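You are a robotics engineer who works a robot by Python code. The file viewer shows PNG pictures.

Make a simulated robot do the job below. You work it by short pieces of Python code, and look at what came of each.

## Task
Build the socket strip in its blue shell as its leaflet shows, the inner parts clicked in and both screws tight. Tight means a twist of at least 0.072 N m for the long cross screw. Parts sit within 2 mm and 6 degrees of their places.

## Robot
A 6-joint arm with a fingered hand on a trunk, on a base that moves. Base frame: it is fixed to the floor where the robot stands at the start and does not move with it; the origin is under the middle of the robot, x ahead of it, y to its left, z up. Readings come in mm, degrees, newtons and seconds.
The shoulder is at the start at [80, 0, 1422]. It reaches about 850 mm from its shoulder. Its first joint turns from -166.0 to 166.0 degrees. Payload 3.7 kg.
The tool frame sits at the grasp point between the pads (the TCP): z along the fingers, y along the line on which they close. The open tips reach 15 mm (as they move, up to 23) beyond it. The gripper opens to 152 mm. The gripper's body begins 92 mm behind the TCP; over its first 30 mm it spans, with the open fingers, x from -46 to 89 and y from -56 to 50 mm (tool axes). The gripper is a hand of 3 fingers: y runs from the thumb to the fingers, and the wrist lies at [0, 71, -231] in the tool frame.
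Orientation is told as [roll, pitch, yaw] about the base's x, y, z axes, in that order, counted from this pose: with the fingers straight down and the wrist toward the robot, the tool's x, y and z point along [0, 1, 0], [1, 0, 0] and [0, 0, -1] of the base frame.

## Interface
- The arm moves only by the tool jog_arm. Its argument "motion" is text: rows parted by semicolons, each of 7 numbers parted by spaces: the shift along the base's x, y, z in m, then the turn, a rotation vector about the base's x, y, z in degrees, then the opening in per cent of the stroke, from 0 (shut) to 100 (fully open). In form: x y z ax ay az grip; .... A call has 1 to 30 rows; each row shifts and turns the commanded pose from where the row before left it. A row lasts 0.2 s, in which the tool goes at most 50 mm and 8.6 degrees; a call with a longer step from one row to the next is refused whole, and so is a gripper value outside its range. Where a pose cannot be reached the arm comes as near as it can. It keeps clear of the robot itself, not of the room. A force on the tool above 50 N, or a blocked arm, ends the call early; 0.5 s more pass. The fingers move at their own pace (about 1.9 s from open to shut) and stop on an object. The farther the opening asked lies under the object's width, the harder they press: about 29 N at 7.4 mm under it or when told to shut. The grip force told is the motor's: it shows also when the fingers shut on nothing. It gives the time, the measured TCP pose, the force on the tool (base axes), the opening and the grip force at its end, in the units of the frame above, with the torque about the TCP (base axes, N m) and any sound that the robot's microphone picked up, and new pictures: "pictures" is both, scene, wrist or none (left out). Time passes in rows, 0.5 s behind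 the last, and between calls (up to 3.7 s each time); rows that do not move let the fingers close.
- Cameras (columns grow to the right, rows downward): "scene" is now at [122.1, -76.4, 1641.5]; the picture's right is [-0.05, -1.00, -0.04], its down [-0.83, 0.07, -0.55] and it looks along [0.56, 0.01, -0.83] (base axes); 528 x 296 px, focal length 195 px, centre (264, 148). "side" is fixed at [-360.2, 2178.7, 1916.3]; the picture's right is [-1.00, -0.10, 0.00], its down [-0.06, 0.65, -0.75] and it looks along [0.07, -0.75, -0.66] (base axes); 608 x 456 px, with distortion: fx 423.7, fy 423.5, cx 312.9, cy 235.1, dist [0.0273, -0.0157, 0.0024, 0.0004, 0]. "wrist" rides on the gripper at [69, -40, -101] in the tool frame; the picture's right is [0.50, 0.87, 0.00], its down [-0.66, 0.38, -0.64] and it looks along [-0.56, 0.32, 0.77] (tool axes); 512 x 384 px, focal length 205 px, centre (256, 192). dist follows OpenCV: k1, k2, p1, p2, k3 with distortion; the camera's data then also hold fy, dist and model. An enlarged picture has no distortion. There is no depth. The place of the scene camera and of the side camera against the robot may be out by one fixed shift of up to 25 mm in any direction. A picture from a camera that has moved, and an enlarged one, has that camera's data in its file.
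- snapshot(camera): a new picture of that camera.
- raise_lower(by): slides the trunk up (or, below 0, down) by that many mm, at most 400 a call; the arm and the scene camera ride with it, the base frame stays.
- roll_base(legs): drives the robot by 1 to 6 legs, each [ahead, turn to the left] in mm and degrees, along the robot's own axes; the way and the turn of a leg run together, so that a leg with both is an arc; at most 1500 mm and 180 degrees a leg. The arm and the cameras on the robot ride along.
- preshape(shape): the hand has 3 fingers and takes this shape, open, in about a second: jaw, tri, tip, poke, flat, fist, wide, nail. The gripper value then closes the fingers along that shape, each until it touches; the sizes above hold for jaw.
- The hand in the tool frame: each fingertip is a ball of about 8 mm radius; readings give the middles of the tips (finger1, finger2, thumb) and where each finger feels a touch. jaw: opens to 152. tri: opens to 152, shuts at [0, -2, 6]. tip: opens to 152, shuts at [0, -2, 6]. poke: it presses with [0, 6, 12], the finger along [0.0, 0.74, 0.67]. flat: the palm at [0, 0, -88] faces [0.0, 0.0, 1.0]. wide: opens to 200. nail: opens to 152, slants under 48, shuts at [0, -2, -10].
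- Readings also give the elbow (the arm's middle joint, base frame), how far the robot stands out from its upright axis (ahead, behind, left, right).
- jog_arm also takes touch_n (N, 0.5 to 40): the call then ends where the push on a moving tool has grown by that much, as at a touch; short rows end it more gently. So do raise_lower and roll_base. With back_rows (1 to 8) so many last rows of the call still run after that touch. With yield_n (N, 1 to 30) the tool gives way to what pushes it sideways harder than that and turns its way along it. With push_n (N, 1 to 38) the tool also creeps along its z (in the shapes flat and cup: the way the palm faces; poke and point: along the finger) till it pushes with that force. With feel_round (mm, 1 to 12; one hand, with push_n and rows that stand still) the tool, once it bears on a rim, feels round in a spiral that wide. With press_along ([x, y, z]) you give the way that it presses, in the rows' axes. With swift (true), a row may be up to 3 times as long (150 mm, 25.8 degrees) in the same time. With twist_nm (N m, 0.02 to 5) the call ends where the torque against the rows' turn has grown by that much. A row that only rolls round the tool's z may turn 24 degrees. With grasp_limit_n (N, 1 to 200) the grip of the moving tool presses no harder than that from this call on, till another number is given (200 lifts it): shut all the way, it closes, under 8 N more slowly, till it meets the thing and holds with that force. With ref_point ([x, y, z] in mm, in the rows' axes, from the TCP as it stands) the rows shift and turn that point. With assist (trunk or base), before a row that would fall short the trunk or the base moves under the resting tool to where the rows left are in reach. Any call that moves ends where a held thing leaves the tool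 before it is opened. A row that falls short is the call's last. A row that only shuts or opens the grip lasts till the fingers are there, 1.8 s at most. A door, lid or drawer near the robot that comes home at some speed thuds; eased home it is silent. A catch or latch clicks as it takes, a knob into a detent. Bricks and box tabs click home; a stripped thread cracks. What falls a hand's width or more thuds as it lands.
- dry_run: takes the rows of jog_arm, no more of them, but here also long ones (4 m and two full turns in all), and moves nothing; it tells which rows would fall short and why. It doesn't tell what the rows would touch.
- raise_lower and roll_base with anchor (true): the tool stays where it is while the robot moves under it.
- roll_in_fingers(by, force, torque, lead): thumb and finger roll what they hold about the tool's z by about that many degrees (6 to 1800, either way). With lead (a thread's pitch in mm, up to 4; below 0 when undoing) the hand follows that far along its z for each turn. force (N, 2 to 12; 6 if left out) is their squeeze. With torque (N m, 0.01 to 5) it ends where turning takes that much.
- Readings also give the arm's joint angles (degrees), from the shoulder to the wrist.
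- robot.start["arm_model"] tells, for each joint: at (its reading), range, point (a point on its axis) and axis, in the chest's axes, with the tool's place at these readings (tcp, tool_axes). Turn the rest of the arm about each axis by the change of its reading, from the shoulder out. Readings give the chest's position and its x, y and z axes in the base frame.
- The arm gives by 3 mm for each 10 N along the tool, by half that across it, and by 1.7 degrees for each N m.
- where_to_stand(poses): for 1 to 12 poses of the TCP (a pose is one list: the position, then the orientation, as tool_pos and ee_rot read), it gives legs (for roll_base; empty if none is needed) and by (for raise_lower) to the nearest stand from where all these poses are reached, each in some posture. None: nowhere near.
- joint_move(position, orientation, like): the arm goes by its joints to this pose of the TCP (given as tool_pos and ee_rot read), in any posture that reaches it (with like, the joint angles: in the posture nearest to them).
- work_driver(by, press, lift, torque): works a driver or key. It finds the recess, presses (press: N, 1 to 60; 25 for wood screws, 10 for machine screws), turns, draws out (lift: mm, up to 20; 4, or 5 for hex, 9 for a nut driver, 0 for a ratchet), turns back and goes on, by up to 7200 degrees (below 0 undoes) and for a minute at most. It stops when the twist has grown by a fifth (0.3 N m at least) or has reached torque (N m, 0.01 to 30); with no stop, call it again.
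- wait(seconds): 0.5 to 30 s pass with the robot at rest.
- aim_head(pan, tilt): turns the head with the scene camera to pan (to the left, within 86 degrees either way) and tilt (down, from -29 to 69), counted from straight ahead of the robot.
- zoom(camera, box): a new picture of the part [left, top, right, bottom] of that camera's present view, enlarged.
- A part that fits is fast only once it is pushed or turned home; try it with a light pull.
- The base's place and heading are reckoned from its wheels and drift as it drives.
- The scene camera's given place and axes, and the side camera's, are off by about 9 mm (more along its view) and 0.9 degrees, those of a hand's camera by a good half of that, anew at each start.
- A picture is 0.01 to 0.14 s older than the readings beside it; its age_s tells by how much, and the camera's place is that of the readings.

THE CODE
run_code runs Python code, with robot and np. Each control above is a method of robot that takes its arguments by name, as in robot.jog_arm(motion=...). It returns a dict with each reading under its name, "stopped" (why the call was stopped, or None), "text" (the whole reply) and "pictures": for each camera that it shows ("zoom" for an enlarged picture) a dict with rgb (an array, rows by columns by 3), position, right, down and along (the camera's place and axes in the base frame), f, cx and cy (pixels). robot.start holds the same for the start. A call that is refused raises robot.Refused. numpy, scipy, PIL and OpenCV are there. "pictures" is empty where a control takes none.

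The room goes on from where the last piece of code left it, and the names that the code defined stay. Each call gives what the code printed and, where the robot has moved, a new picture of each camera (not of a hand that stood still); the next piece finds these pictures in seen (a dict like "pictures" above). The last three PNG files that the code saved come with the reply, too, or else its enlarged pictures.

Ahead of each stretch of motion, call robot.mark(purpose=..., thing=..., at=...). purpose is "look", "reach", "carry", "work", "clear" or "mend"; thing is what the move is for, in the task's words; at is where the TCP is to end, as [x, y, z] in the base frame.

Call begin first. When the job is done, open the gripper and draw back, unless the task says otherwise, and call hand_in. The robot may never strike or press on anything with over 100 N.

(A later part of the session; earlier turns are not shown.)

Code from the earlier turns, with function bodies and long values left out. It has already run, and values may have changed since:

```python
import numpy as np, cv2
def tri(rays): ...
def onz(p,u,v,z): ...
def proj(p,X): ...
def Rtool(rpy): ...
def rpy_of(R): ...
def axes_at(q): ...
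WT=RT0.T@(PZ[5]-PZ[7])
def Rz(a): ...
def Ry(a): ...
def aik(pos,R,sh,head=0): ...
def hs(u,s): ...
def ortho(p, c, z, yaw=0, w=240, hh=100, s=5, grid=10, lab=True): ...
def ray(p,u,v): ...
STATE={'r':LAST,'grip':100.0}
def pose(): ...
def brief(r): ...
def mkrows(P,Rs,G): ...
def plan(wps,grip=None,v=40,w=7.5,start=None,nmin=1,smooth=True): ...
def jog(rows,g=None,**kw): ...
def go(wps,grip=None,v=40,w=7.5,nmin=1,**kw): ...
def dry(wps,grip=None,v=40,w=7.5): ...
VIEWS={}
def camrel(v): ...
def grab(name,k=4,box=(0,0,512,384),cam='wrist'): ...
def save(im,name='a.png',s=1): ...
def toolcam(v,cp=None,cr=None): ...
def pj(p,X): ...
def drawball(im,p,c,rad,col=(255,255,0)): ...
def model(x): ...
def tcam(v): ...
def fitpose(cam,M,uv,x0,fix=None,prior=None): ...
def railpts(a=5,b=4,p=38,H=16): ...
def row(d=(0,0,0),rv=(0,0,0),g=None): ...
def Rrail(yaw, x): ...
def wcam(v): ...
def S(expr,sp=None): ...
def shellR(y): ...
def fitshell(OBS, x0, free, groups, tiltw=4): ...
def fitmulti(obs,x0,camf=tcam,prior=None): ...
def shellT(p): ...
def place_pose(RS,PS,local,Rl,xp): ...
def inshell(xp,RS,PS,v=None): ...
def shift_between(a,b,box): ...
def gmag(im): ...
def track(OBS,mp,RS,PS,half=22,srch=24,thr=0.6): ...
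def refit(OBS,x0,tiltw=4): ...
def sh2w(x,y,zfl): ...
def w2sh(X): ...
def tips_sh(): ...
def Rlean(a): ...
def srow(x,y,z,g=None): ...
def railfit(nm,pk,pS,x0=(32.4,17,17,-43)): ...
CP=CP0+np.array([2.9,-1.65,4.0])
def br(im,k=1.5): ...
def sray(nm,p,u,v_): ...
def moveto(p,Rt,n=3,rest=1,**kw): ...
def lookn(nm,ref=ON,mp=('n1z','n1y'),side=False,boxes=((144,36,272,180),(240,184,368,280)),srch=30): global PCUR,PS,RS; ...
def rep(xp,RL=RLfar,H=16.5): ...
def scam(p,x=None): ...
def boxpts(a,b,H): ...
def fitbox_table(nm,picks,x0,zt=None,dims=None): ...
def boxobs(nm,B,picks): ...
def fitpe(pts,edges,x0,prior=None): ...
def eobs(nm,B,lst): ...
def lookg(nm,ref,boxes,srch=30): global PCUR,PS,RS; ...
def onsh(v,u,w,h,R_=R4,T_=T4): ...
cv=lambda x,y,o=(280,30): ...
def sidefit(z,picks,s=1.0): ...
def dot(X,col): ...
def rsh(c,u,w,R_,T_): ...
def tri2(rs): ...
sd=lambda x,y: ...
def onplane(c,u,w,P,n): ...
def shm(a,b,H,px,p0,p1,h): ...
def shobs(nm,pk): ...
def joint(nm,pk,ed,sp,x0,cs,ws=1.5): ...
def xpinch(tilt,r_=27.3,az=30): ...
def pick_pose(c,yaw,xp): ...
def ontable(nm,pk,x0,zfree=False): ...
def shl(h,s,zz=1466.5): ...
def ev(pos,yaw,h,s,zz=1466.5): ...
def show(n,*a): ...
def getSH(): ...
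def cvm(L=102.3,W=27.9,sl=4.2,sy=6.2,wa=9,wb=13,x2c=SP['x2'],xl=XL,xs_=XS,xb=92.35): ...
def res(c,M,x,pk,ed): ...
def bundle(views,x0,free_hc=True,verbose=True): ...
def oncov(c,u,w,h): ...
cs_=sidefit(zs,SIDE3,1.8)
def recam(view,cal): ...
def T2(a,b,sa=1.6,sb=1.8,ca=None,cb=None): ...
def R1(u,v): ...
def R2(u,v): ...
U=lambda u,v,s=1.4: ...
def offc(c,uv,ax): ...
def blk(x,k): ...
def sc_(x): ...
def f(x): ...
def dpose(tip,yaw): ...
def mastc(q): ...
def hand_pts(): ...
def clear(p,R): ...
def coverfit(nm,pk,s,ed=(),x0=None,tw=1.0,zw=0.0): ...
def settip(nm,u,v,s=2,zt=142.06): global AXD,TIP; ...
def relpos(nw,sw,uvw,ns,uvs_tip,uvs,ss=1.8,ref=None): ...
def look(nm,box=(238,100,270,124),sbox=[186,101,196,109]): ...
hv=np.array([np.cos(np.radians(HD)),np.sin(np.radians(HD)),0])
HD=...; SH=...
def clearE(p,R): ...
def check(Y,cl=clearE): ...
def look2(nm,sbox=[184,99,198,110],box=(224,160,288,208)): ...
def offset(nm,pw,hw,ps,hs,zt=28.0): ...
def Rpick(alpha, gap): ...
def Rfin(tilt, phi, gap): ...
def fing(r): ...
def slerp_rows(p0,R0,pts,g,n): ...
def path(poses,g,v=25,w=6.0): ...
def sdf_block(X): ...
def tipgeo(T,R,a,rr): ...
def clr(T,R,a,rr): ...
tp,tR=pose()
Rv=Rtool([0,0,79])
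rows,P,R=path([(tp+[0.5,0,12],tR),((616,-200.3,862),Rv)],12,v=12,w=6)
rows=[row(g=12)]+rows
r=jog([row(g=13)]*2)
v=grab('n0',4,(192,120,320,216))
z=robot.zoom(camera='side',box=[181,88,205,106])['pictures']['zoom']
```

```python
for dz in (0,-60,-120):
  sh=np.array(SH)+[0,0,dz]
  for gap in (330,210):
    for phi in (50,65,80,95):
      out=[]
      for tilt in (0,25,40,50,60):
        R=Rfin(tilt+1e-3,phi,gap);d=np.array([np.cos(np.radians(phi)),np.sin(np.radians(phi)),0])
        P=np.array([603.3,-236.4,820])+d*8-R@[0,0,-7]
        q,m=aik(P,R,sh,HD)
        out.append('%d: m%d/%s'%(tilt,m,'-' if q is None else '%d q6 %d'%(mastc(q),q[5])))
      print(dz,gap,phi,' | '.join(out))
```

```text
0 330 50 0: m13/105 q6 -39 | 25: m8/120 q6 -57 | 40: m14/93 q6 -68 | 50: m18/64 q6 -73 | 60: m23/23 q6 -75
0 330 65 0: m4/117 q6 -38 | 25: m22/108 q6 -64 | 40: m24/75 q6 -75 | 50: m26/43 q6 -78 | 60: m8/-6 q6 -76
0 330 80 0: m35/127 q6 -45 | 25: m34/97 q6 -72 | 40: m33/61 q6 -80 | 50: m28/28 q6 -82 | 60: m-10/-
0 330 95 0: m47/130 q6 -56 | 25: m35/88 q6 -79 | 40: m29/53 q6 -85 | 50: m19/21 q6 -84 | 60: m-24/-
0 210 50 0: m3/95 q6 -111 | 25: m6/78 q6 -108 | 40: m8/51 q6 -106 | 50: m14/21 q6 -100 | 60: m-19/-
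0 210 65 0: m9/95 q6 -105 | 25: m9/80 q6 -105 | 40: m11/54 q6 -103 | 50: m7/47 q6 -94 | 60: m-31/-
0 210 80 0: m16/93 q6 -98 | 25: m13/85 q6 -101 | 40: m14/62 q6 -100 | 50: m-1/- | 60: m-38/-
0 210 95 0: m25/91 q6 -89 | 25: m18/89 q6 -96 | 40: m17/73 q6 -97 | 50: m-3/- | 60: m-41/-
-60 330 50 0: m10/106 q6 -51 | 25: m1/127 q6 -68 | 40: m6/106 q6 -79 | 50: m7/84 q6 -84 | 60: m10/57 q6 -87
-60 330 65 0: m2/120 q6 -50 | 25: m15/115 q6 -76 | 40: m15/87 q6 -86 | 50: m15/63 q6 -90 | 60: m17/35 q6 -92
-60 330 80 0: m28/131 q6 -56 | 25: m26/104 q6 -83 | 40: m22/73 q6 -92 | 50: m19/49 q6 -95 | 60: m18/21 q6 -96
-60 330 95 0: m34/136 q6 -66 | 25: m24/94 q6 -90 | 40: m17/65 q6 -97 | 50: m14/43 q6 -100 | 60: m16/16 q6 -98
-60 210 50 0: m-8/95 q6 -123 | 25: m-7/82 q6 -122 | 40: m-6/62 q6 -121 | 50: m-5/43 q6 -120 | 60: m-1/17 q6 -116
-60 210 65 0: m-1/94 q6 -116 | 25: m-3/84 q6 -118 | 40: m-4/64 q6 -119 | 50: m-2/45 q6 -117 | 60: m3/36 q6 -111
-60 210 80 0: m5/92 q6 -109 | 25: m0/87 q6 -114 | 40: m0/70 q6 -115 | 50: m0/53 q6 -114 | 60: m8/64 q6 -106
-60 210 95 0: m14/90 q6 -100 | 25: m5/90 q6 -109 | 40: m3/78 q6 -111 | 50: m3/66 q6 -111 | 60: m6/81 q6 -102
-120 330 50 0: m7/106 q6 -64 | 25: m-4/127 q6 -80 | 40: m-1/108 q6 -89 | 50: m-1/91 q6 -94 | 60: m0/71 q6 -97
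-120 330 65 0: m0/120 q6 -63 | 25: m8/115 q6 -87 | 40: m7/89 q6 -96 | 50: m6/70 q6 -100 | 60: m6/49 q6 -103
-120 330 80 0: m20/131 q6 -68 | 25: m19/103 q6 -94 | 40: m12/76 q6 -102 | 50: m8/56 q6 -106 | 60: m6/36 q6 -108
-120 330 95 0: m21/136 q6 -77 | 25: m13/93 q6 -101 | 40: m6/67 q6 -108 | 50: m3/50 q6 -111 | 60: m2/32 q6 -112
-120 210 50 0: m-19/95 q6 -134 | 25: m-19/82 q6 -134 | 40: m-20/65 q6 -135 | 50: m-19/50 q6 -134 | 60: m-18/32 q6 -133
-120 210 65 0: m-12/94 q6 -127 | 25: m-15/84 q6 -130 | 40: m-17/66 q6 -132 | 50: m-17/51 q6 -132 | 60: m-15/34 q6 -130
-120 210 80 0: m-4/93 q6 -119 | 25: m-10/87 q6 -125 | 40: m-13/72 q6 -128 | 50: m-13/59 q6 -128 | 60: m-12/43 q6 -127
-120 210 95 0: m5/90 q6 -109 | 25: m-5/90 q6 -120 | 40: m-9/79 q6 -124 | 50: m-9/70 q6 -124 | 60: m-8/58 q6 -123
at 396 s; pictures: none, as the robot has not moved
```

```python
for phi in (19,35,50,65,80):
      out=[]
      for tilt in (0,15,30,40,50,55):
        R=Rfin(tilt+1e-3,phi,330);d=np.array([np.cos(np.radians(phi)),np.sin(np.radians(phi)),0])
        P=np.array([603.3,-236.4,822])+d*8-R@[0,0,-7]
        q,m=aik(P,R,SH,HD)
        out.append('%d: %s k%d'%(tilt,q[[0,1,3,4,5,6]].round().astype(int).tolist(),mastc(q)) if q is not None else '-')
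      print(phi);print('   '+'\n   '.join(out))
```

```text
19
   0: [86, -17, 96, -38, -60, -111] k90
   15: [105, -20, 99, -14, -47, -132] k116
   30: [124, -18, 95, 18, -45, -163] k139
   40: [135, -15, 88, 35, -51, -178] k139
   50: [143, -11, 79, 47, -58, 171] k125
   55: [147, -9, 74, 51, -62, 167] k113
35
   0: [90, -19, 98, -30, -48, -131] k95
   15: [110, -19, 98, 3, -45, -161] k123
   30: [127, -14, 92, 28, -54, 176] k128
   40: [135, -10, 84, 38, -61, 168] k115
   50: [141, -5, 73, 46, -67, 162] k92
   55: [143, -1, 66, 49, -70, 160] k77
50
   0: [96, -21, 99, -14, -40, -158] k105
   15: [114, -17, 97, 17, -49, 173] k124
   30: [127, -10, 88, 33, -62, 161] k114
   40: [132, -5, 79, 39, -69, 157] k94
   50: [136, 2, 66, 45, -74, 154] k65
   55: [138, 6, 58, 47, -76, 152] k47
65
   0: [103, -21, 100, 8, -39, 167] k117
   15: [117, -15, 95, 26, -55, 153] k121
   30: [125, -6, 84, 35, -69, 149] k99
   40: [129, 0, 73, 39, -76, 148] k75
   50: [132, 8, 58, 42, -79, 146] k44
   55: [133, 13, 48, 44, -80, 144] k24
80
   0: [110, -21, 99, 27, -45, 137] k127
   15: [118, -12, 93, 32, -64, 137] k115
   30: [123, -3, 81, 35, -76, 139] k87
   40: [125, 5, 68, 38, -81, 139] k62
   50: [126, 14, 50, 40, -83, 137] k29
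   55: [127, 20, 35, 41, -81, 134] k6
at 396 s; pictures: none, as the robot has not moved
```

```python
def show(P,R,sh=SH):
    q,m=aik(P,R,sh,HD)
    return '%s m%d k%d'%(q[[0,1,3,4,5,6]].round().astype(int).tolist(),m,mastc(q)) if q is not None else 'out %d'%m
for yaw in range(79,-300,-20):
    print(yaw,show([616,-200,799],Rtool([0,0,yaw])),'|',show([616,-200,860],Rtool([0,0,yaw])),'|',show([603,-228,815],Rtool([0,0,yaw])))
for dz in (0,-30,-60,-90):
  for phi in (65,80,95):
    out=[]
    for tilt in (50,60,70):
        R=Rfin(tilt,phi,210);d=np.array([np.cos(np.radians(phi)),np.sin(np.radians(phi)),0])
        out.append(show(np.array([603.3,-236.4,821])+d*8-R@[0,0,-7],R,np.array(SH)+[0,0,dz]))
    print(dz,phi,' | '.join(out))
```

```text
79 [77, -19, 94, -41, -63, -100] m47 k76 | [77, -22, 110, -38, -73, -109] m37 k72 | [87, -18, 97, -38, -59, -111] m47 k90
59 [75, -15, 91, -41, -77, -84] m37 k79 | [75, -18, 107, -40, -87, -92] m27 k75 | [84, -15, 95, -41, -75, -93] m40 k88
39 [75, -11, 88, -38, -90, -69] m25 k85 | [75, -14, 104, -39, -100, -78] m14 k81 | [83, -11, 91, -40, -88, -78] m27 k90
19 [78, -8, 85, -33, -100, -56] m14 k91 | [78, -10, 101, -35, -111, -64] m3 k88 | [85, -7, 88, -36, -99, -64] m15 k93
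-1 [82, -4, 82, -26, -108, -42] m7 k95 | [82, -7, 98, -29, -120, -49] m-5 k93 | [88, -4, 84, -30, -108, -49] m6 k95
-21 [86, -2, 79, -17, -113, -27] m1 k96 | [86, -5, 96, -20, -126, -32] m-11 k95 | [92, -1, 82, -21, -115, -34] m0 k94
-41 [91, -1, 78, -7, -116, -11] m-1 k94 | [91, -4, 94, -8, -130, -13] m-15 k94 | [97, 1, 80, -11, -119, -17] m-3 k91
-61 [96, -1, 78, 4, -117, 5] m-1 k92 | [96, -3, 94, 4, -131, 7] m-15 k93 | [102, 1, 79, 0, -120, 0] m-5 k87
-81 [101, -2, 79, 14, -115, 22] m0 k91 | [101, -4, 95, 16, -128, 26] m-12 k94 | [106, 1, 80, 11, -119, 17] m-3 k85
-101 [106, -4, 81, 23, -110, 37] m5 k92 | [106, -6, 97, 26, -122, 43] m-7 k96 | [111, -1, 82, 21, -115, 34] m0 k86
-121 [110, -6, 84, 31, -103, 51] m12 k98 | [110, -9, 100, 33, -114, 59] m0 k103 | [115, -4, 84, 29, -108, 49] m6 k91
-141 [113, -10, 87, 37, -93, 65] m21 k106 | [113, -12, 103, 38, -104, 73] m10 k112 | [118, -7, 88, 36, -99, 64] m15 k100
-161 [115, -14, 90, 40, -82, 79] m33 k116 | [115, -16, 106, 40, -92, 87] m23 k123 | [120, -11, 91, 40, -88, 78] m26 k112
-181 [114, -18, 93, 41, -68, 94] m47 k125 | [114, -20, 109, 39, -78, 103] m37 k131 | [120, -15, 95, 41, -75, 93] m40 k123
-201 [109, -21, 95, 37, -52, 114] m44 k126 | [109, -24, 111, 33, -62, 123] m35 k132 | [117, -18, 97, 38, -60, 111] m47 k130
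-221 [101, -23, 97, 21, -37, 147] m24 k116 | [101, -26, 112, 17, -49, 153] m18 k119 | [110, -21, 99, 26, -45, 138] m34 k127
-241 [91, -23, 97, -12, -34, -163] m9 k97 | [91, -27, 113, -9, -47, -166] m6 k97 | [102, -22, 100, 0, -38, 180] m-7 k115
-261 [82, -22, 96, -34, -46, -123] m44 k81 | [82, -25, 112, -29, -57, -131] m35 k79 | [93, -21, 99, -26, -45, -138] m33 k99
-281 [77, -19, 94, -41, -63, -100] m47 k76 | [77, -22, 110, -38, -73, -109] m37 k72 | [87, -18, 97, -38, -59, -111] m47 k90
0 65 [114, 26, 28, -10, -96, -91] m8 k45 | out -30 | out -66
0 80 out 0 | out -37 | out -75
0 95 out -2 | out -40 | out -78
-30 65 [114, 19, 49, -10, -109, -94] m5 k38 | out -6 | out -43
-30 80 [108, 21, 45, -16, -106, -102] m9 k47 | out -14 | out -51
-30 95 [102, 22, 44, -22, -102, -110] m12 k61 | out -17 | out -55
-60 65 [114, 16, 61, -11, -118, -96] m-2 k45 | [117, 24, 40, -8, -112, -100] m2 k35 | out -20
-60 80 [108, 18, 58, -17, -115, -105] m0 k53 | [110, 29, 32, -14, -108, -107] m7 k62 | out -29
-60 95 [102, 18, 57, -23, -111, -114] m3 k66 | [104, 31, 28, -20, -103, -114] m8 k79 | out -33
-90 65 [114, 14, 71, -12, -125, -97] m-10 k49 | [117, 20, 55, -8, -123, -101] m-7 k29 | [119, 33, 23, -5, -111, -105] m2 k69
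-90 80 [108, 16, 68, -19, -122, -108] m-7 k57 | [110, 23, 50, -15, -119, -110] m-4 k39 | out -7
-90 95 [102, 16, 67, -24, -119, -117] m-3 k68 | [104, 24, 48, -22, -116, -119] m0 k55 | out -11
at 396 s; pictures: none, as the robot has not moved
```

```python
hv3=np.r_[hv[:2],0]
for back in (100,180,255,330):
  sh=np.array(SH)-back*hv3
  print('back',back,'pick330',show([616,-200,799],Rtool([0,0,79]),sh),'pick210',show([616,-200,799],Rtool([0,0,-41]),sh),show([616,-200,840],Rtool([0,0,-41]),sh))
  for gap in (330,210):
   for dz in (0,-50):
    for phi in (50,65,80):
      out=[]
      for tilt in (30,50,60):
        R=Rfin(tilt,phi,gap);d=np.array([np.cos(np.radians(phi)),np.sin(np.radians(phi)),0])
        out.append(show(np.array([603.3,-236.4,821])+d*8-R@[0,0,-7],R,sh+[0,0,dz]))
      print('  ',gap,dz,phi,' | '.join(out))
```

```text
back 100 pick330 [50, -11, 88, -41, -81, -80] m33 k69 pick210 [71, 2, 75, 7, -116, 11] m0 k107 [71, 0, 86, 8, -125, 12] m-10 k103
   330 0 50 [100, -17, 93, 23, -48, -172] m0 k107 | [118, -9, 77, 47, -62, 168] m4 k105 | [123, -3, 63, 54, -67, 161] m11 k87
   330 0 65 [102, -13, 90, 30, -56, 170] m1 k104 | [114, -2, 70, 46, -70, 159] m12 k88 | [118, 5, 54, 51, -73, 154] m18 k66
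   330 0 80 [101, -9, 87, 34, -64, 157] m15 k99 | [110, 4, 63, 44, -76, 151] m20 k76 | [113, 14, 42, 48, -77, 146] m21 k53
   330 -50 50 [100, -19, 106, 20, -58, -167] m5 k110 | [118, -12, 92, 43, -70, 176] m-4 k114 | [123, -8, 81, 51, -75, 172] m0 k103
   330 -50 65 [102, -15, 103, 27, -66, 176] m-4 k107 | [114, -6, 86, 43, -78, 168] m4 k97 | [118, -1, 74, 49, -82, 165] m7 k82
   330 -50 80 [101, -11, 100, 31, -73, 163] m8 k102 | [110, 0, 80, 42, -85, 160] m12 k85 | [113, 6, 65, 47, -88, 158] m14 k69
   210 0 50 [92, 3, 74, -1, -111, -51] m3 k93 | [104, 11, 54, 7, -106, -70] m8 k72 | [109, 20, 30, 11, -98, -80] m9 k48
   210 0 65 [88, 5, 71, -7, -110, -63] m4 k96 | [99, 17, 45, 1, -104, -79] m11 k75 | out -9
   210 0 80 [84, 7, 69, -14, -108, -73] m7 k102 | [93, 22, 35, -6, -100, -87] m15 k86 | out -23
   210 -50 50 [92, 0, 88, -1, -123, -51] m-8 k93 | [104, 6, 72, 8, -120, -68] m-5 k79 | [109, 11, 59, 12, -117, -76] m-2 k65
   210 -50 65 [88, 3, 85, -8, -122, -64] m-6 k96 | [99, 11, 66, 1, -119, -79] m-4 k80 | [102, 17, 50, 4, -115, -86] m0 k67
   210 -50 80 [84, 4, 83, -15, -119, -77] m-4 k100 | [93, 14, 61, -6, -117, -89] m-2 k88 | [96, 23, 40, -3, -111, -94] m3 k77
back 180 pick330 [37, -2, 79, -38, -89, -70] m25 k110 pick210 [58, 8, 67, 16, -112, 25] m3 k136 [58, 6, 79, 18, -121, 28] m-6 k128
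   330 0 50 [75, -16, 93, 4, -42, -138] m34 k77 | [96, -12, 80, 45, -47, -175] m-3 k99 | [103, -8, 69, 58, -53, 172] m0 k99
   330 0 65 [79, -13, 90, 19, -47, -164] m8 k86 | [96, -6, 74, 46, -57, 173] m0 k95 | [101, 0, 60, 56, -62, 164] m7 k89
   330 0 80 [81, -9, 87, 28, -54, 177] m-4 k91 | [94, 1, 67, 46, -65, 163] m9 k92 | [98, 9, 49, 53, -69, 156] m16 k84
   330 -50 50 [75, -19, 106, 4, -53, -137] m35 k74 | [96, -16, 95, 39, -55, -166] m6 k101 | [103, -13, 86, 52, -60, -176] m-4 k105
   330 -50 65 [79, -15, 103, 16, -57, -160] m12 k83 | [96, -9, 89, 42, -66, -178] m-6 k97 | [101, -5, 79, 51, -70, 176] m-3 k95
   330 -50 80 [81, -11, 100, 25, -64, -178] m-5 k89 | [94, -3, 83, 43, -74, 172] m0 k94 | [98, 2, 70, 50, -78, 168] m4 k89
   210 0 50 [77, 4, 73, 8, -110, -35] m4 k107 | [90, 9, 57, 17, -104, -56] m10 k95 | [95, 15, 39, 21, -99, -68] m16 k85
   210 0 65 [74, 8, 68, 1, -110, -48] m4 k115 | [85, 16, 46, 10, -103, -67] m11 k104 | out -5
   210 0 80 [71, 10, 64, -6, -109, -60] m6 k125 | [81, 24, 32, 3, -99, -76] m12 k122 | out -23
   210 -50 50 [77, 2, 87, 9, -122, -33] m-6 k103 | [90, 4, 75, 19, -117, -52] m-2 k95 | [95, 7, 64, 23, -115, -62] m0 k89
   210 -50 65 [74, 5, 83, 1, -122, -48] m-7 k111 | [85, 10, 67, 11, -118, -64] m-3 k102 | [90, 15, 53, 15, -114, -73] m0 k95
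   210 -50 80 [71, 8, 80, -6, -121, -61] m-6 k119 | [81, 15, 59, 3, -117, -75] m-1 k114 | [84, 23, 40, 7, -111, -83] m3 k111
back 255 pick330 [29, 10, 64, -36, -92, -63] m23 k171 pick210 [48, 18, 53, 21, -104, 32] m10 k183 [48, 14, 68, 23, -115, 37] m0 k170
   330 0 50 [55, -11, 89, -12, -44, -110] m54 k73 | [73, -11, 79, 34, -34, -151] m21 k84 | [81, -8, 69, 59, -37, -174] m-1 k91
   330 0 65 [61, -9, 87, 5, -44, -139] m33 k83 | [77, -5, 73, 44, -45, -172] m0 k94 | [84, -1, 61, 59, -50, 174] m-2 k97
   330 0 80 [64, -6, 83, 19, -47, -163] m8 k93 | [78, 2, 66, 47, -55, 174] m-2 k103 | [83, 8, 49, 58, -59, 164] m8 k105
   330 -50 50 [55, -13, 102, -10, -55, -113] m45 k66 | [73, -15, 94, 27, -43, -141] m30 k78 | [81, -13, 86, 48, -44, -159] m12 k87
   330 -50 65 [61, -11, 100, 4, -54, -137] m34 k77 | [77, -9, 89, 37, -54, -162] m10 k90 | [84, -6, 79, 51, -57, -172] m0 k94
   330 -50 80 [64, -8, 97, 16, -58, -159] m12 k88 | [78, -2, 82, 42, -64, -176] m-3 k98 | [83, 2, 70, 52, -67, 177] m-5 k100
   210 0 50 [64, 9, 67, 15, -106, -23] m8 k130 | [76, 11, 54, 25, -99, -45] m15 k117 | [81, 16, 38, 30, -94, -58] m17 k114
   210 0 65 [62, 13, 60, 8, -107, -36] m7 k144 | [73, 20, 40, 18, -98, -57] m16 k136 | out -10
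   210 0 80 [60, 17, 54, 1, -106, -48] m9 k160 | out -4 | out -32
   210 -50 50 [64, 6, 81, 17, -118, -19] m-2 k123 | [76, 6, 73, 27, -112, -39] m3 k110 | [81, 8, 63, 32, -108, -49] m6 k106
   210 -50 65 [62, 10, 76, 9, -120, -34] m-4 k136 | [73, 13, 63, 19, -114, -51] m1 k125 | [78, 17, 50, 23, -110, -62] m5 k122
   210 -50 80 [60, 13, 71, 1, -119, -48] m-4 k149 | [69, 20, 52, 11, -113, -64] m1 k145 | [73, 28, 30, 15, -105, -74] m9 k149
back 330 pick330 [24, 26, 39, -35, -87, -53] m18 k256 pick210 out -1 [40, 26, 48, 26, -105, 41] m9 k230
   330 0 50 [42, -3, 81, -21, -48, -93] m60 k104 | [55, -6, 74, 14, -27, -119] m52 k92 | [62, -4, 65, 51, -23, -154] m18 k96
   330 0 65 [47, -1, 79, -6, -44, -119] m53 k109 | [61, 0, 68, 36, -35, -154] m17 k108 | [67, 3, 57, 60, -37, -176] m-3 k113
   330 0 80 [51, 1, 76, 9, -44, -146] m26 k119 | [64, 7, 60, 45, -44, -175] m-3 k125 | [69, 13, 43, 63, -47, 169] m3 k133
   330 -50 50 [42, -5, 94, -18, -59, -97] m52 k94 | [55, -9, 89, 10, -38, -115] m56 k79 | [62, -9, 83, 34, -32, -135] m36 k82
   330 -50 65 [47, -4, 93, -5, -55, -120] m51 k100 | [61, -4, 84, 28, -45, -144] m27 k97 | [67, -3, 76, 47, -45, -159] m12 k100
   330 -50 80 [51, -1, 90, 8, -55, -144] m28 k110 | [64, 2, 77, 38, -54, -164] m8 k114 | [69, 6, 66, 52, -56, -174] m-1 k118
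   210 0 50 [54, 17, 55, 20, -100, -14] m15 k170 | [64, 17, 45, 32, -91, -37] m23 k150 | [68, 24, 24, 38, -83, -54] m4 k155
   210 0 65 [53, 23, 45, 13, -100, -28] m15 k191 | out -1 | out -23
   210 0 80 [51, 29, 33, 6, -96, -41] m13 k217 | out -24 | out -49
   210 -50 50 [54, 13, 72, 22, -112, -9] m2 k158 | [64, 11, 66, 33, -104, -29] m10 k135 | [68, 12, 57, 38, -100, -40] m14 k131
   210 -50 65 [53, 18, 65, 14, -114, -24] m0 k175 | [62, 19, 54, 25, -107, -43] m8 k159 | [67, 23, 39, 30, -101, -54] m13 k159
   210 -50 80 [51, 22, 58, 6, -114, -39] m1 k194 | [60, 29, 36, 17, -104, -57] m10 k191 | out -12
at 396 s; pictures: none, as the robot has not moved
```

```python
for dz in (0,-50):
 for phi in (0,-20,-40,-55,-70,-85,-100):
      out=[]
      for tilt in (15,30,45,55):
        R=Rfin(tilt,phi,330);d=np.array([np.cos(np.radians(phi)),np.sin(np.radians(phi)),0])
        P=np.array([603.3,-236.4,821])+d*8-R@[0,0,-7]
        out.append(show(P,R,np.array(SH)+[0,0,dz]))
      print(dz,phi,' | '.join(out),(P+R@WT).round(),(P+R@CP).round())
```

```text
0 0 [98, -19, 98, -29, -56, -101] m46 k106 | [117, -22, 97, -3, -40, -126] m43 k140 | [137, -20, 89, 36, -40, -165] m7 k162 | [148, -17, 80, 53, -48, 177] m-5 k156 [ 448. -175.  978.] [ 490. -236.  804.]
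0 -20 [91, -17, 97, -35, -70, -77] m44 k96 | [104, -24, 98, -26, -48, -81] m42 k121 | [124, -26, 92, 4, -26, -113] m39 k164 | [140, -25, 85, 49, -26, -161] m10 k185 [ 479. -126.  978.] [ 497. -198.  804.]
0 -40 [88, -15, 95, -35, -84, -58] m30 k92 | [91, -23, 97, -36, -65, -49] m43 k96 | [97, -28, 93, -42, -42, -36] m38 k110 | [104, -29, 86, -53, -25, -23] m36 k128 [524. -90. 978.] [ 516. -163.  804.]
0 -55 [87, -12, 93, -32, -93, -45] m21 k92 | [84, -20, 96, -35, -79, -31] m36 k85 | [78, -26, 92, -44, -64, -10] m40 k70 | [72, -27, 86, -54, -58, 10] m39 k54 [565. -74. 978.] [ 538. -143.  804.]
0 -70 [87, -9, 90, -28, -101, -32] m13 k93 | [80, -17, 93, -32, -90, -16] m25 k82 | [69, -21, 89, -39, -81, 7] m34 k60 | [59, -22, 83, -45, -79, 25] m36 k44 [608. -70. 978.] [ 564. -130.  804.]
0 -85 [88, -7, 88, -23, -107, -20] m7 k94 | [78, -13, 90, -27, -99, -3] m16 k85 | [66, -16, 86, -34, -92, 19] m22 k68 | [56, -15, 79, -38, -91, 35] m24 k60 [651. -77. 978.] [ 593. -123.  804.]
0 -100 [90, -4, 85, -17, -111, -7] m3 k95 | [79, -9, 87, -22, -105, 10] m10 k90 | [66, -10, 81, -27, -100, 30] m14 k82 | [58, -9, 73, -31, -98, 44] m16 k83 [691. -95. 978.] [ 623. -125.  804.]
-50 0 [98, -21, 111, -26, -65, -107] m36 k107 | [117, -25, 110, -2, -51, -126] m37 k146 | [137, -24, 103, 30, -49, -157] m15 k176 | [148, -21, 95, 46, -55, -172] m0 k177 [ 448. -175.  978.] [ 490. -236.  804.]
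-50 -20 [91, -19, 109, -33, -79, -83] m35 k97 | [104, -26, 111, -23, -57, -86] m36 k125 | [124, -30, 106, 3, -36, -112] m35 k176 | [140, -30, 100, 37, -34, -147] m23 k205 [ 479. -126.  978.] [ 497. -198.  804.]
-50 -40 [88, -16, 107, -35, -93, -64] m22 k92 | [91, -25, 110, -33, -74, -55] m36 k96 | [97, -32, 107, -36, -50, -45] m34 k112 | [104, -34, 101, -40, -32, -39] m31 k135 [524. -90. 978.] [ 516. -163.  804.]
-50 -55 [87, -14, 105, -33, -102, -51] m12 k92 | [84, -23, 108, -35, -87, -37] m27 k83 | [78, -29, 106, -41, -72, -17] m36 k65 | [72, -32, 100, -49, -65, 1] m34 k46 [565. -74. 978.] [ 538. -143.  804.]
-50 -70 [87, -11, 103, -30, -111, -38] m4 k93 | [80, -19, 106, -33, -99, -22] m16 k79 | [69, -25, 103, -39, -89, 0] m25 k53 | [59, -26, 98, -44, -86, 17] m28 k31 [608. -70. 978.] [ 564. -130.  804.]
-50 -85 [88, -8, 100, -25, -117, -24] m-2 k94 | [78, -15, 103, -29, -108, -8] m6 k82 | [66, -19, 100, -34, -101, 13] m13 k60 | [56, -20, 94, -38, -99, 28] m15 k47 [651. -77. 978.] [ 593. -123.  804.]
-50 -100 [90, -6, 98, -18, -122, -10] m-7 k94 | [79, -11, 100, -23, -115, 6] m0 k88 | [66, -13, 95, -29, -110, 25] m5 k75 | [58, -13, 89, -33, -108, 38] m6 k70 [691. -95. 978.] [ 623. -125.  804.]
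at 396 s; pictures: none, as the robot has not moved
```

```python
c=wcam(VIEWS['n0']);cs=recam(VIEWS['n0s'],cs_)
for zz in (805.6,806.4):
    print(onz(c,*U(489.5,278,2),zz).round(2),onz(c,*U(491,68,2),zz-2.3).round(2))
Kn=onz(c,*U(579,314,2),801.6);Nn=onz(c,*U(700,135,2),801.6);h1=onz(c,*U(518,162,2),801.6);print('corner',Kn.round(1),Nn.round(1),np.linalg.norm(Kn-Nn).round(2),'hole1',h1.round(1))
print(tri([ray(c,*U(489.5,278,2)),ray(cs,*U(429,713,1.8))]),tri([ray(c,*U(700,135,2)),ray(cs,*U(499,772,1.8))]))
Hn=onz(c,*U(489.5,278,2),806.2);Pn=onz(c,*U(491,68,2),803.9);an=Hn-Pn;an[2]=0;an/=np.linalg.norm(an);azs=np.degrees(np.arctan2(an[1],an[0]));print('axis',azs)
Rn=Rfin(2,azs,330);print(rpy_of(Rn))
Tn=Hn-an*0.8+[0,0,3.6]-Rn@[0,-0.8,-11];print(Tn)
```

```text
[ 619.96 -199.04  805.6 ] [ 599.15 -205.93  803.3 ]
[ 619.53 -199.18  806.4 ] [ 598.84 -206.04  804.1 ]
corner [ 623.2 -187.6  801.6] [ 599.6 -183.4  801.6] 23.95 hole1 [ 608.4 -199.9  801.6]
(array([ 617.76, -199.58,  806.95]), [1.3, 1.3]) (array([ 598.19, -183.68,  801.17]), [1.5, 1.5])
axis 18.3375380673703
[-1.73 -1.   78.35]
[ 619.4  -198.49  798.82]
at 396 s; pictures: none, as the robot has not moved
```

```python
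robot.mark(purpose='mend',thing='second cross screw',at=[618.8,-198.8,799])
rows,P,R=path([((618.6,-198.8,811),Rn)],13,v=9)
print(robot.dry_run(motion='; '.join(rows))['text'])
r=jog(rows)
look2('n1',box=(224,168,288,216))
tp,tR=pose()
for t in r['fingertips']: print((tp+tR@np.array(t)).round(1))
```

```text
every row is in reach
fingertips at the last pose, as now bent (base frame): [[606.0, -189.0, 821.0], [632.0, -195.0, 822.0], [614.0, -217.0, 821.0]]
time_s: 397.4
tool_pos: [619.4, -199.3, 810.0]
ee_rot: [-1.6, -0.6, 78.3]
force: [0.4, 0.6, -0.1]
ft_torque: [0.0, -0.01, 0.01]
grip_width: 19.8
grip_force: 0.1
fingertips: [[15.6, 8.7, -9.4], [-15.9, 9.1, -10.3], [0.3, -18.4, -10.1]]
joint angles: [79.0, -19.9, 0.0, 97.3, -39.1, -62.1, -102.1]
joints allow a turn about the tool's z of: [100.0, -30.0]
[ 605.6 -187.7  819.1]
[ 636.5 -193.7  820.8]
[ 615.1 -217.3  819.9]
at 397 s; pictures: scene, wrist, side, a.png, b.png
```

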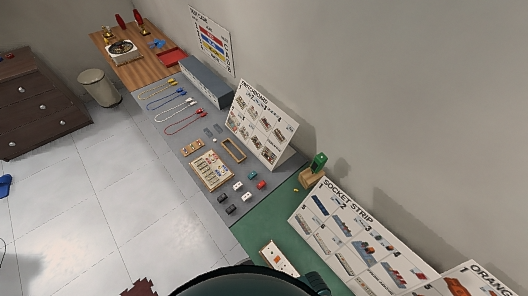

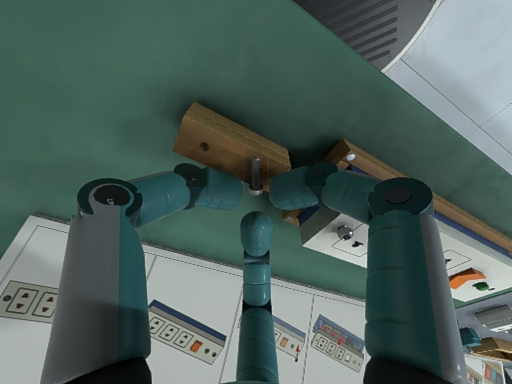

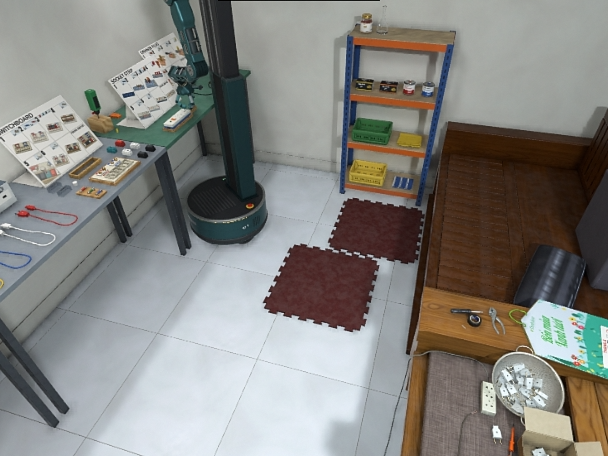

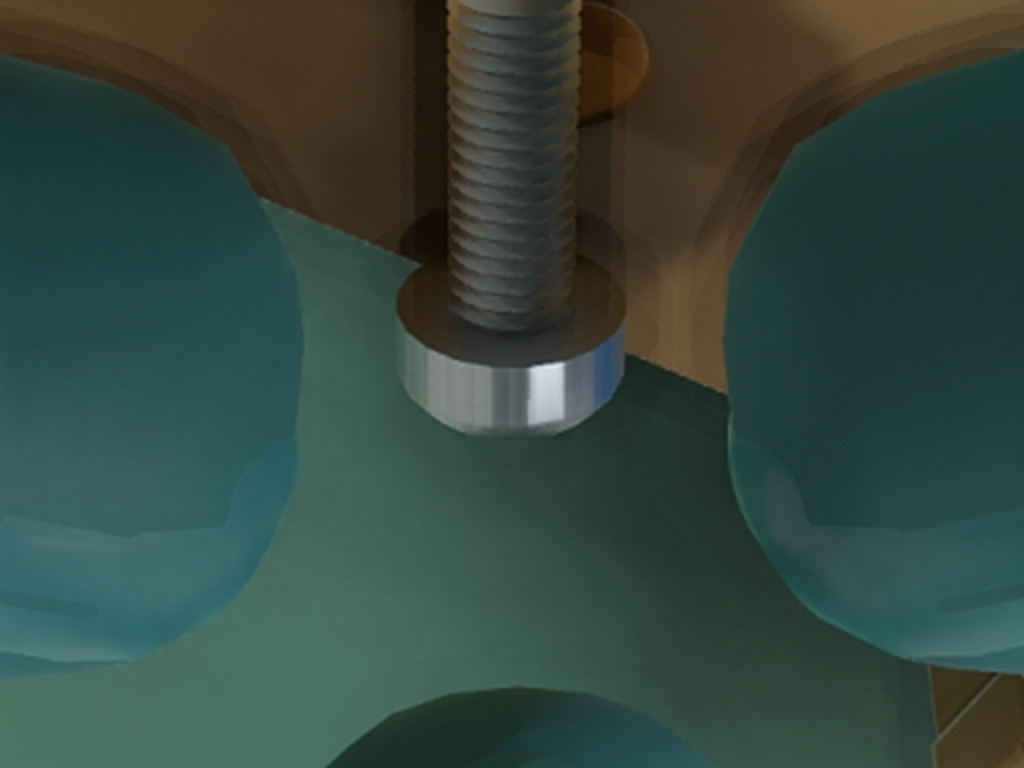

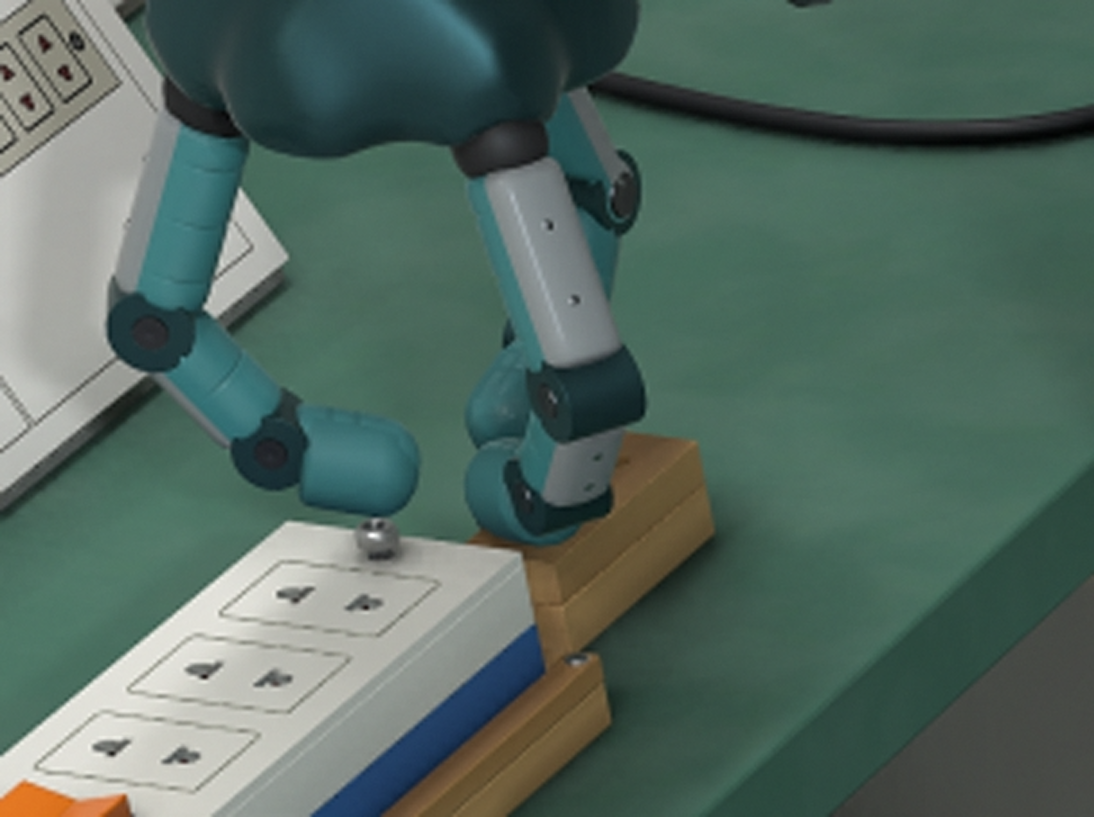

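```python
c=wcam(VIEWS['n1'])
for zz in (805.5,806.2,807): print(onz(c,*U(512,308,2),zz).round(2))
o,d=ray(c,*U(512,308,2));f=VIEWS['n1']['f']*2;dist=9.3*f/230;print('by size',(o+d*dist/(d@c['along'])).round(2))
print(tri([ray(c,*U(512,308,2)),ray(wcam(VIEWS['c6']),*U(528,427,2))]))
Hu=onz(c,*U(512,308,2),806.2)
tp,tR=pose()
Tn=Hu+an*(1.5-0.8)+[0,0,3.6]-tR@[0,-0.2,-10.2];print(Tn,Tn-tp)
```

```text
[ 617.81 -199.8   805.5 ]
[ 617.24 -199.98  806.2 ]
[ 616.59 -200.19  807.  ]
by size [ 619.33 -199.3   803.62]
(array([ 615.95, -200.9 ,  807.85]), [0.5, 0.5])
[ 618.24 -199.52  799.61] [ -1.16  -0.22 -10.39]
at 397 s; pictures: none, as the robot has not moved
```

```python
rows=[row((-0.25,-0.06,-1.9),g=13)]*4+[row((0,0,-0.5),g=13)]*12
r=jog(rows,touch_n=2.5)
print(r.get('touch'))
look2('n2',box=(224,176,288,224))
tp,tR=pose()
for t in r['fingertips']: print((tp+tR@np.array(t)).round(1))
for t in (r.get('touch') or []): print(None if t is None else (tp+tR@np.array(t)).round(1))
```

```text
time_s: 400.6
tool_pos: [617.4, -199.8, 800.9]
ee_rot: [-1.6, -0.5, 78.3]
force: [-0.9, -1.0, 1.1]
ft_torque: [0.0, 0.0, 0.01]
grip_width: 19.9
grip_force: 0.0
fingertips: [[15.2, 8.4, -9.6], [-15.9, 9.1, -10.3], [0.3, -18.4, -10.1]]
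touch: [[15.3, 9.1, -2.5], -, -]
joint angles: [79.4, -19.4, 0.0, 94.7, -39.8, -60.2, -100.8]
joints allow a turn about the tool's z of: [120.0, -30.0]
stopped in row 13: the force on the tool changed by as much as was asked; the commanded pose now lies on the row's line, as far along as the tool got
[[15.3, 9.1, -2.5], None, None]
[ 603.9 -188.5  810.1]
[ 634.5 -194.1  811.7]
[ 613.1 -217.8  810.8]
[ 604.2 -187.8  803.1]
None
None
at 401 s; pictures: scene, wrist, side, a.png, b.png
```

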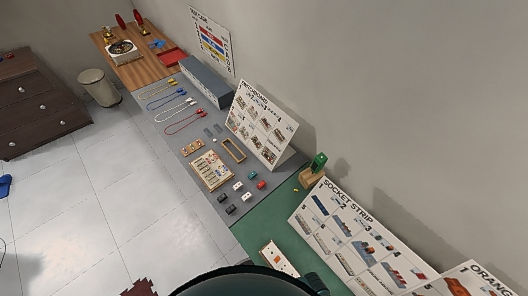

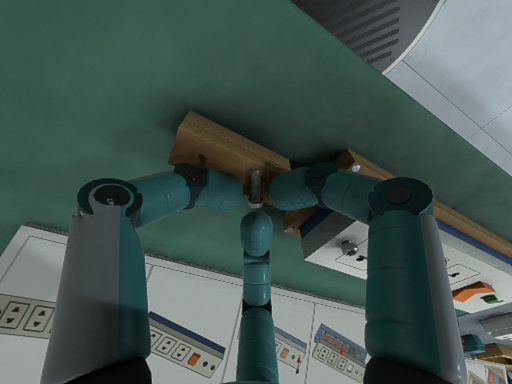

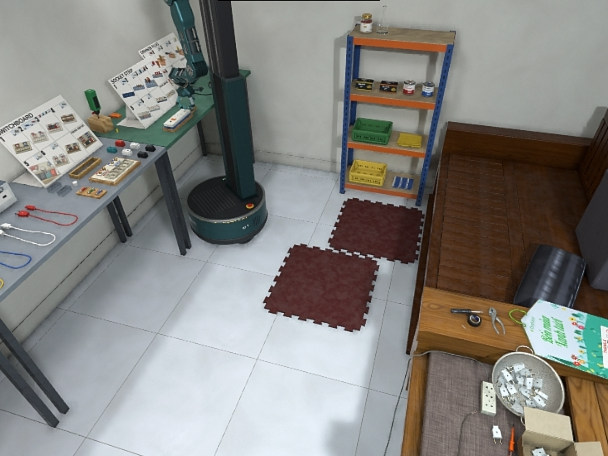

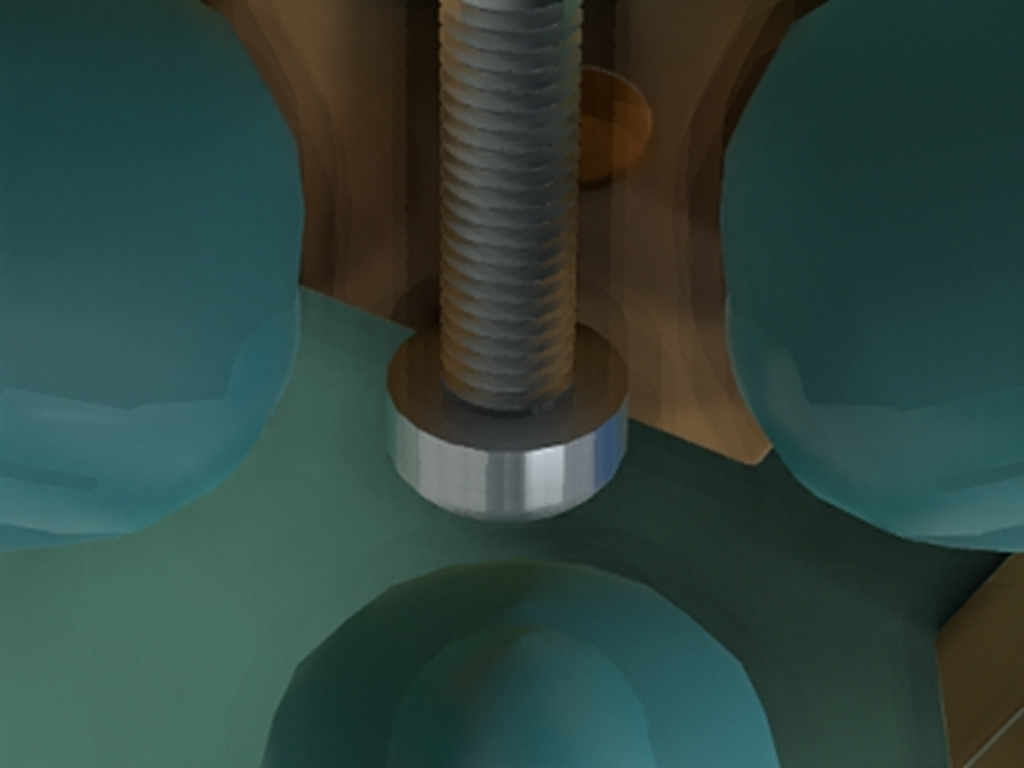

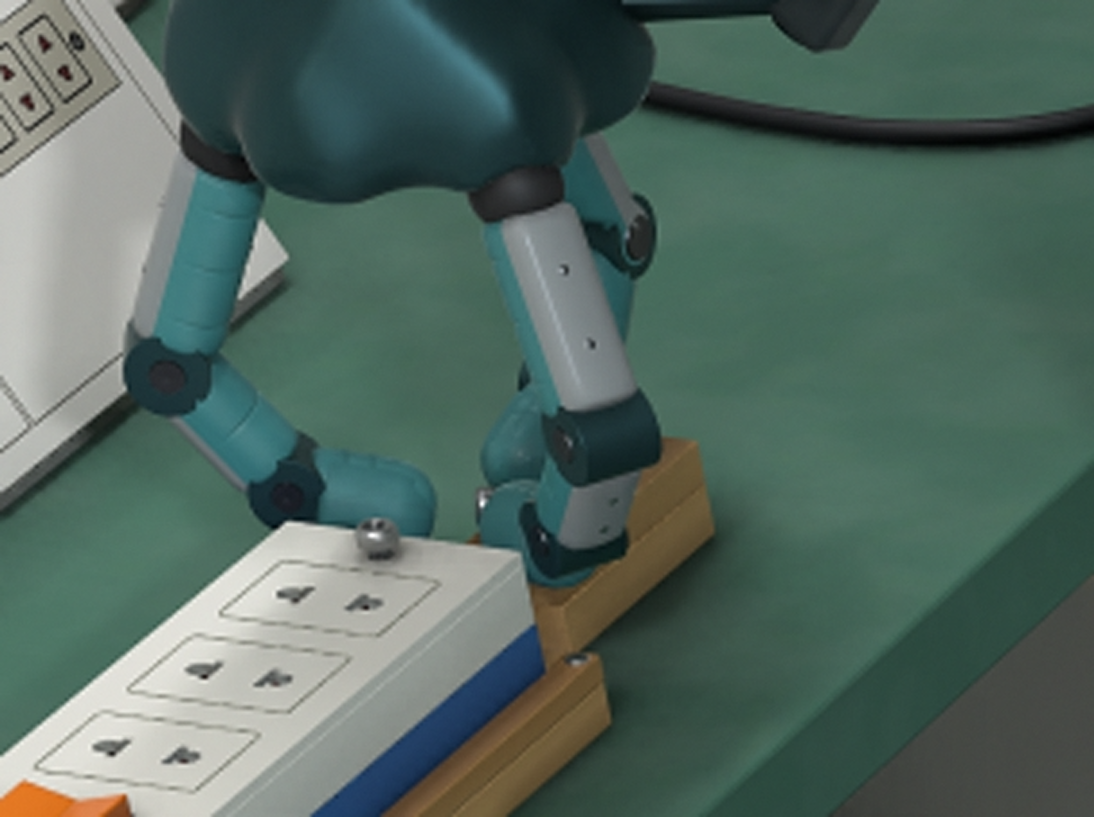

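```python
r=jog([row(g=13)]*3+[row(g=0)]*3,push_n=3,grasp_limit_n=5)
print(r['text'][-400:])
look2('n3',box=(224,176,288,224))
tp,tR=pose()
for t in r['fingertips']: print((tp+tR@np.array(t)).round(1))
for t in (r.get('touch') or []): print(None if t is None else (tp+tR@np.array(t)).round(1))
```

```text
time_s: 402.3
tool_pos: [617.5, -199.8, 800.8]
ee_rot: [-1.9, -0.4, 78.2]
force: [0.9, -1.3, 0.4]
mean force: [-0.02, 0.25, 2.76]
ft_torque: [-0.02, 0.01, -0.04]
grip_width: 3.6
grip_force: 5.1
fingertips: [[9.0, 5.1, -10.3], [-9.1, 5.0, -8.9], [0.1, -10.6, -9.6]]
touch: [[3.8, 3.0, -7.3], [-1.4, 4.5, -6.0], [-1.2, -3.6, -8.2]]
joint angles: [79.4, -19.4, 0.0, 94.6, -39.9, -60.1, -100.7]
joints allow a turn about the tool's z of: [120.0, -30.0]
 94.6, -39.9, -60.1, -100.7]
elbow: [432.7, 23.0, 1132.7]
joints allow a turn about the tool's z of: [120.0, -30.0]
trunk travel left (down, up): [-826.0, 14.0]
robot x, y, heading: [435.8, -81.7, 40.4]
stands out: [268.0, 268.0, 304.0, 304.0]
chest position: [435.5, -81.0, 1466.0]
chest axes: [[0.761, 0.6488, 0.0001], [-0.6488, 0.761, -0.0004], [-0.0003, 0.0002, 1.0]]
head pan, tilt: [-2.8, 56.2]
[ 609.4 -193.   810.8]
[ 627.1 -196.8  810. ]
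[ 614.9 -210.2  810.3]
[ 614.1 -196.1  808. ]
[ 619.6 -195.7  806.9]
[ 617.7 -203.6  809. ]
at 402 s; pictures: scene, wrist, side, a.png, b.png
```

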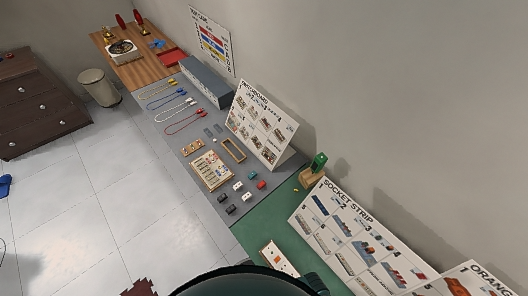

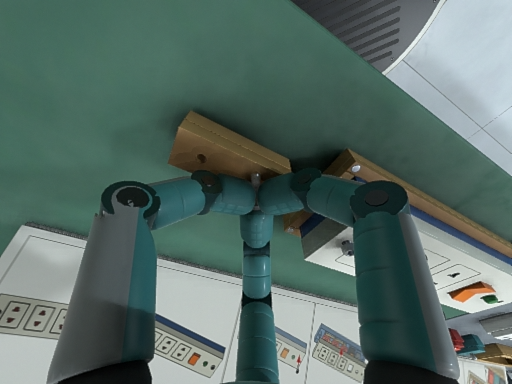

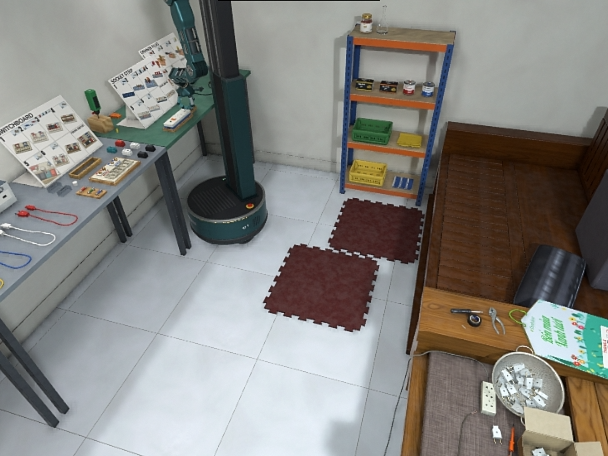

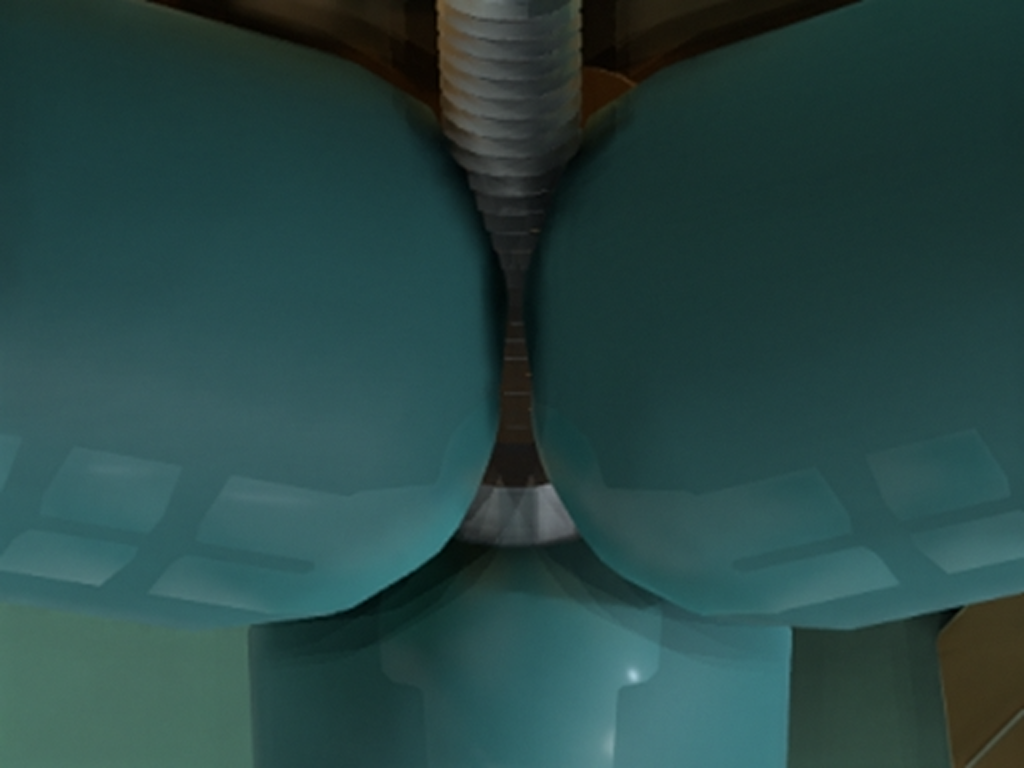

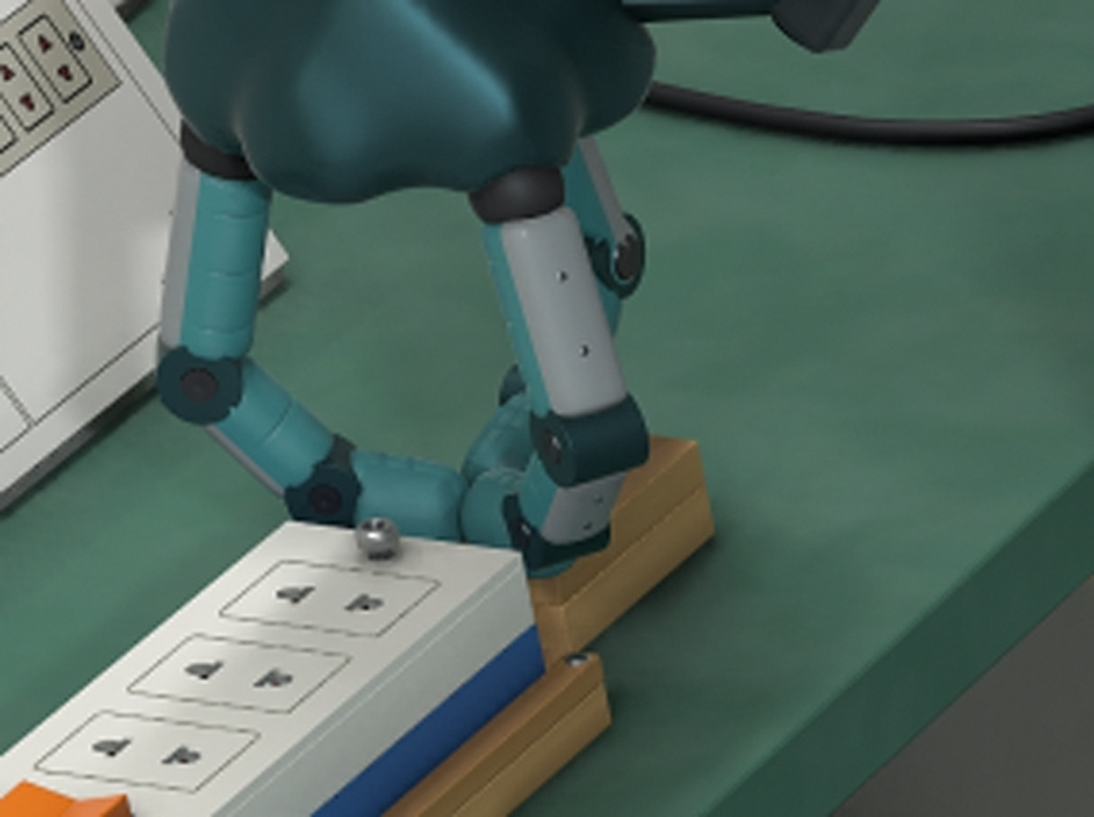

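```python
robot.mark(purpose='mend',thing='second cross screw',at=[617.5,-199.8,805])
r=jog([row((0,0,1.5),g=0)]*3)
look2('n4',box=(224,160,288,208))
tp,tR=pose()
for t in r['fingertips']: print((tp+tR@np.array(t)).round(1))
for t in (r.get('touch') or []): print(None if t is None else (tp+tR@np.array(t)).round(1))
```

```text
time_s: 403.3
tool_pos: [616.8, -200.2, 803.3]
ee_rot: [-1.7, -0.4, 78.3]
force: [-0.3, -0.4, -0.2]
ft_torque: [-0.03, -0.01, -0.01]
grip_width: 5.7
grip_force: 4.9
fingertips: [[8.8, 4.7, -10.5], [-8.1, 4.6, -9.6], [0.3, -10.1, -11.0]]
touch: [[3.1, 2.9, -10.2], [-3.9, 1.5, -6.3], [-1.5, -3.6, -9.2]]
joint angles: [79.3, -19.6, 0.0, 95.6, -39.6, -60.7, -101.2]
joints allow a turn about the tool's z of: [110.0, -30.0]
[ 608.8 -193.8  813.6]
[ 625.4 -197.3  813.2]
[ 614.1 -210.   814.2]
[ 614.  -196.7  813.4]
[ 620.7 -199.5  809.7]
[ 617.3 -204.   812.5]
at 403 s; pictures: scene, wrist, side, a.png, b.png
```

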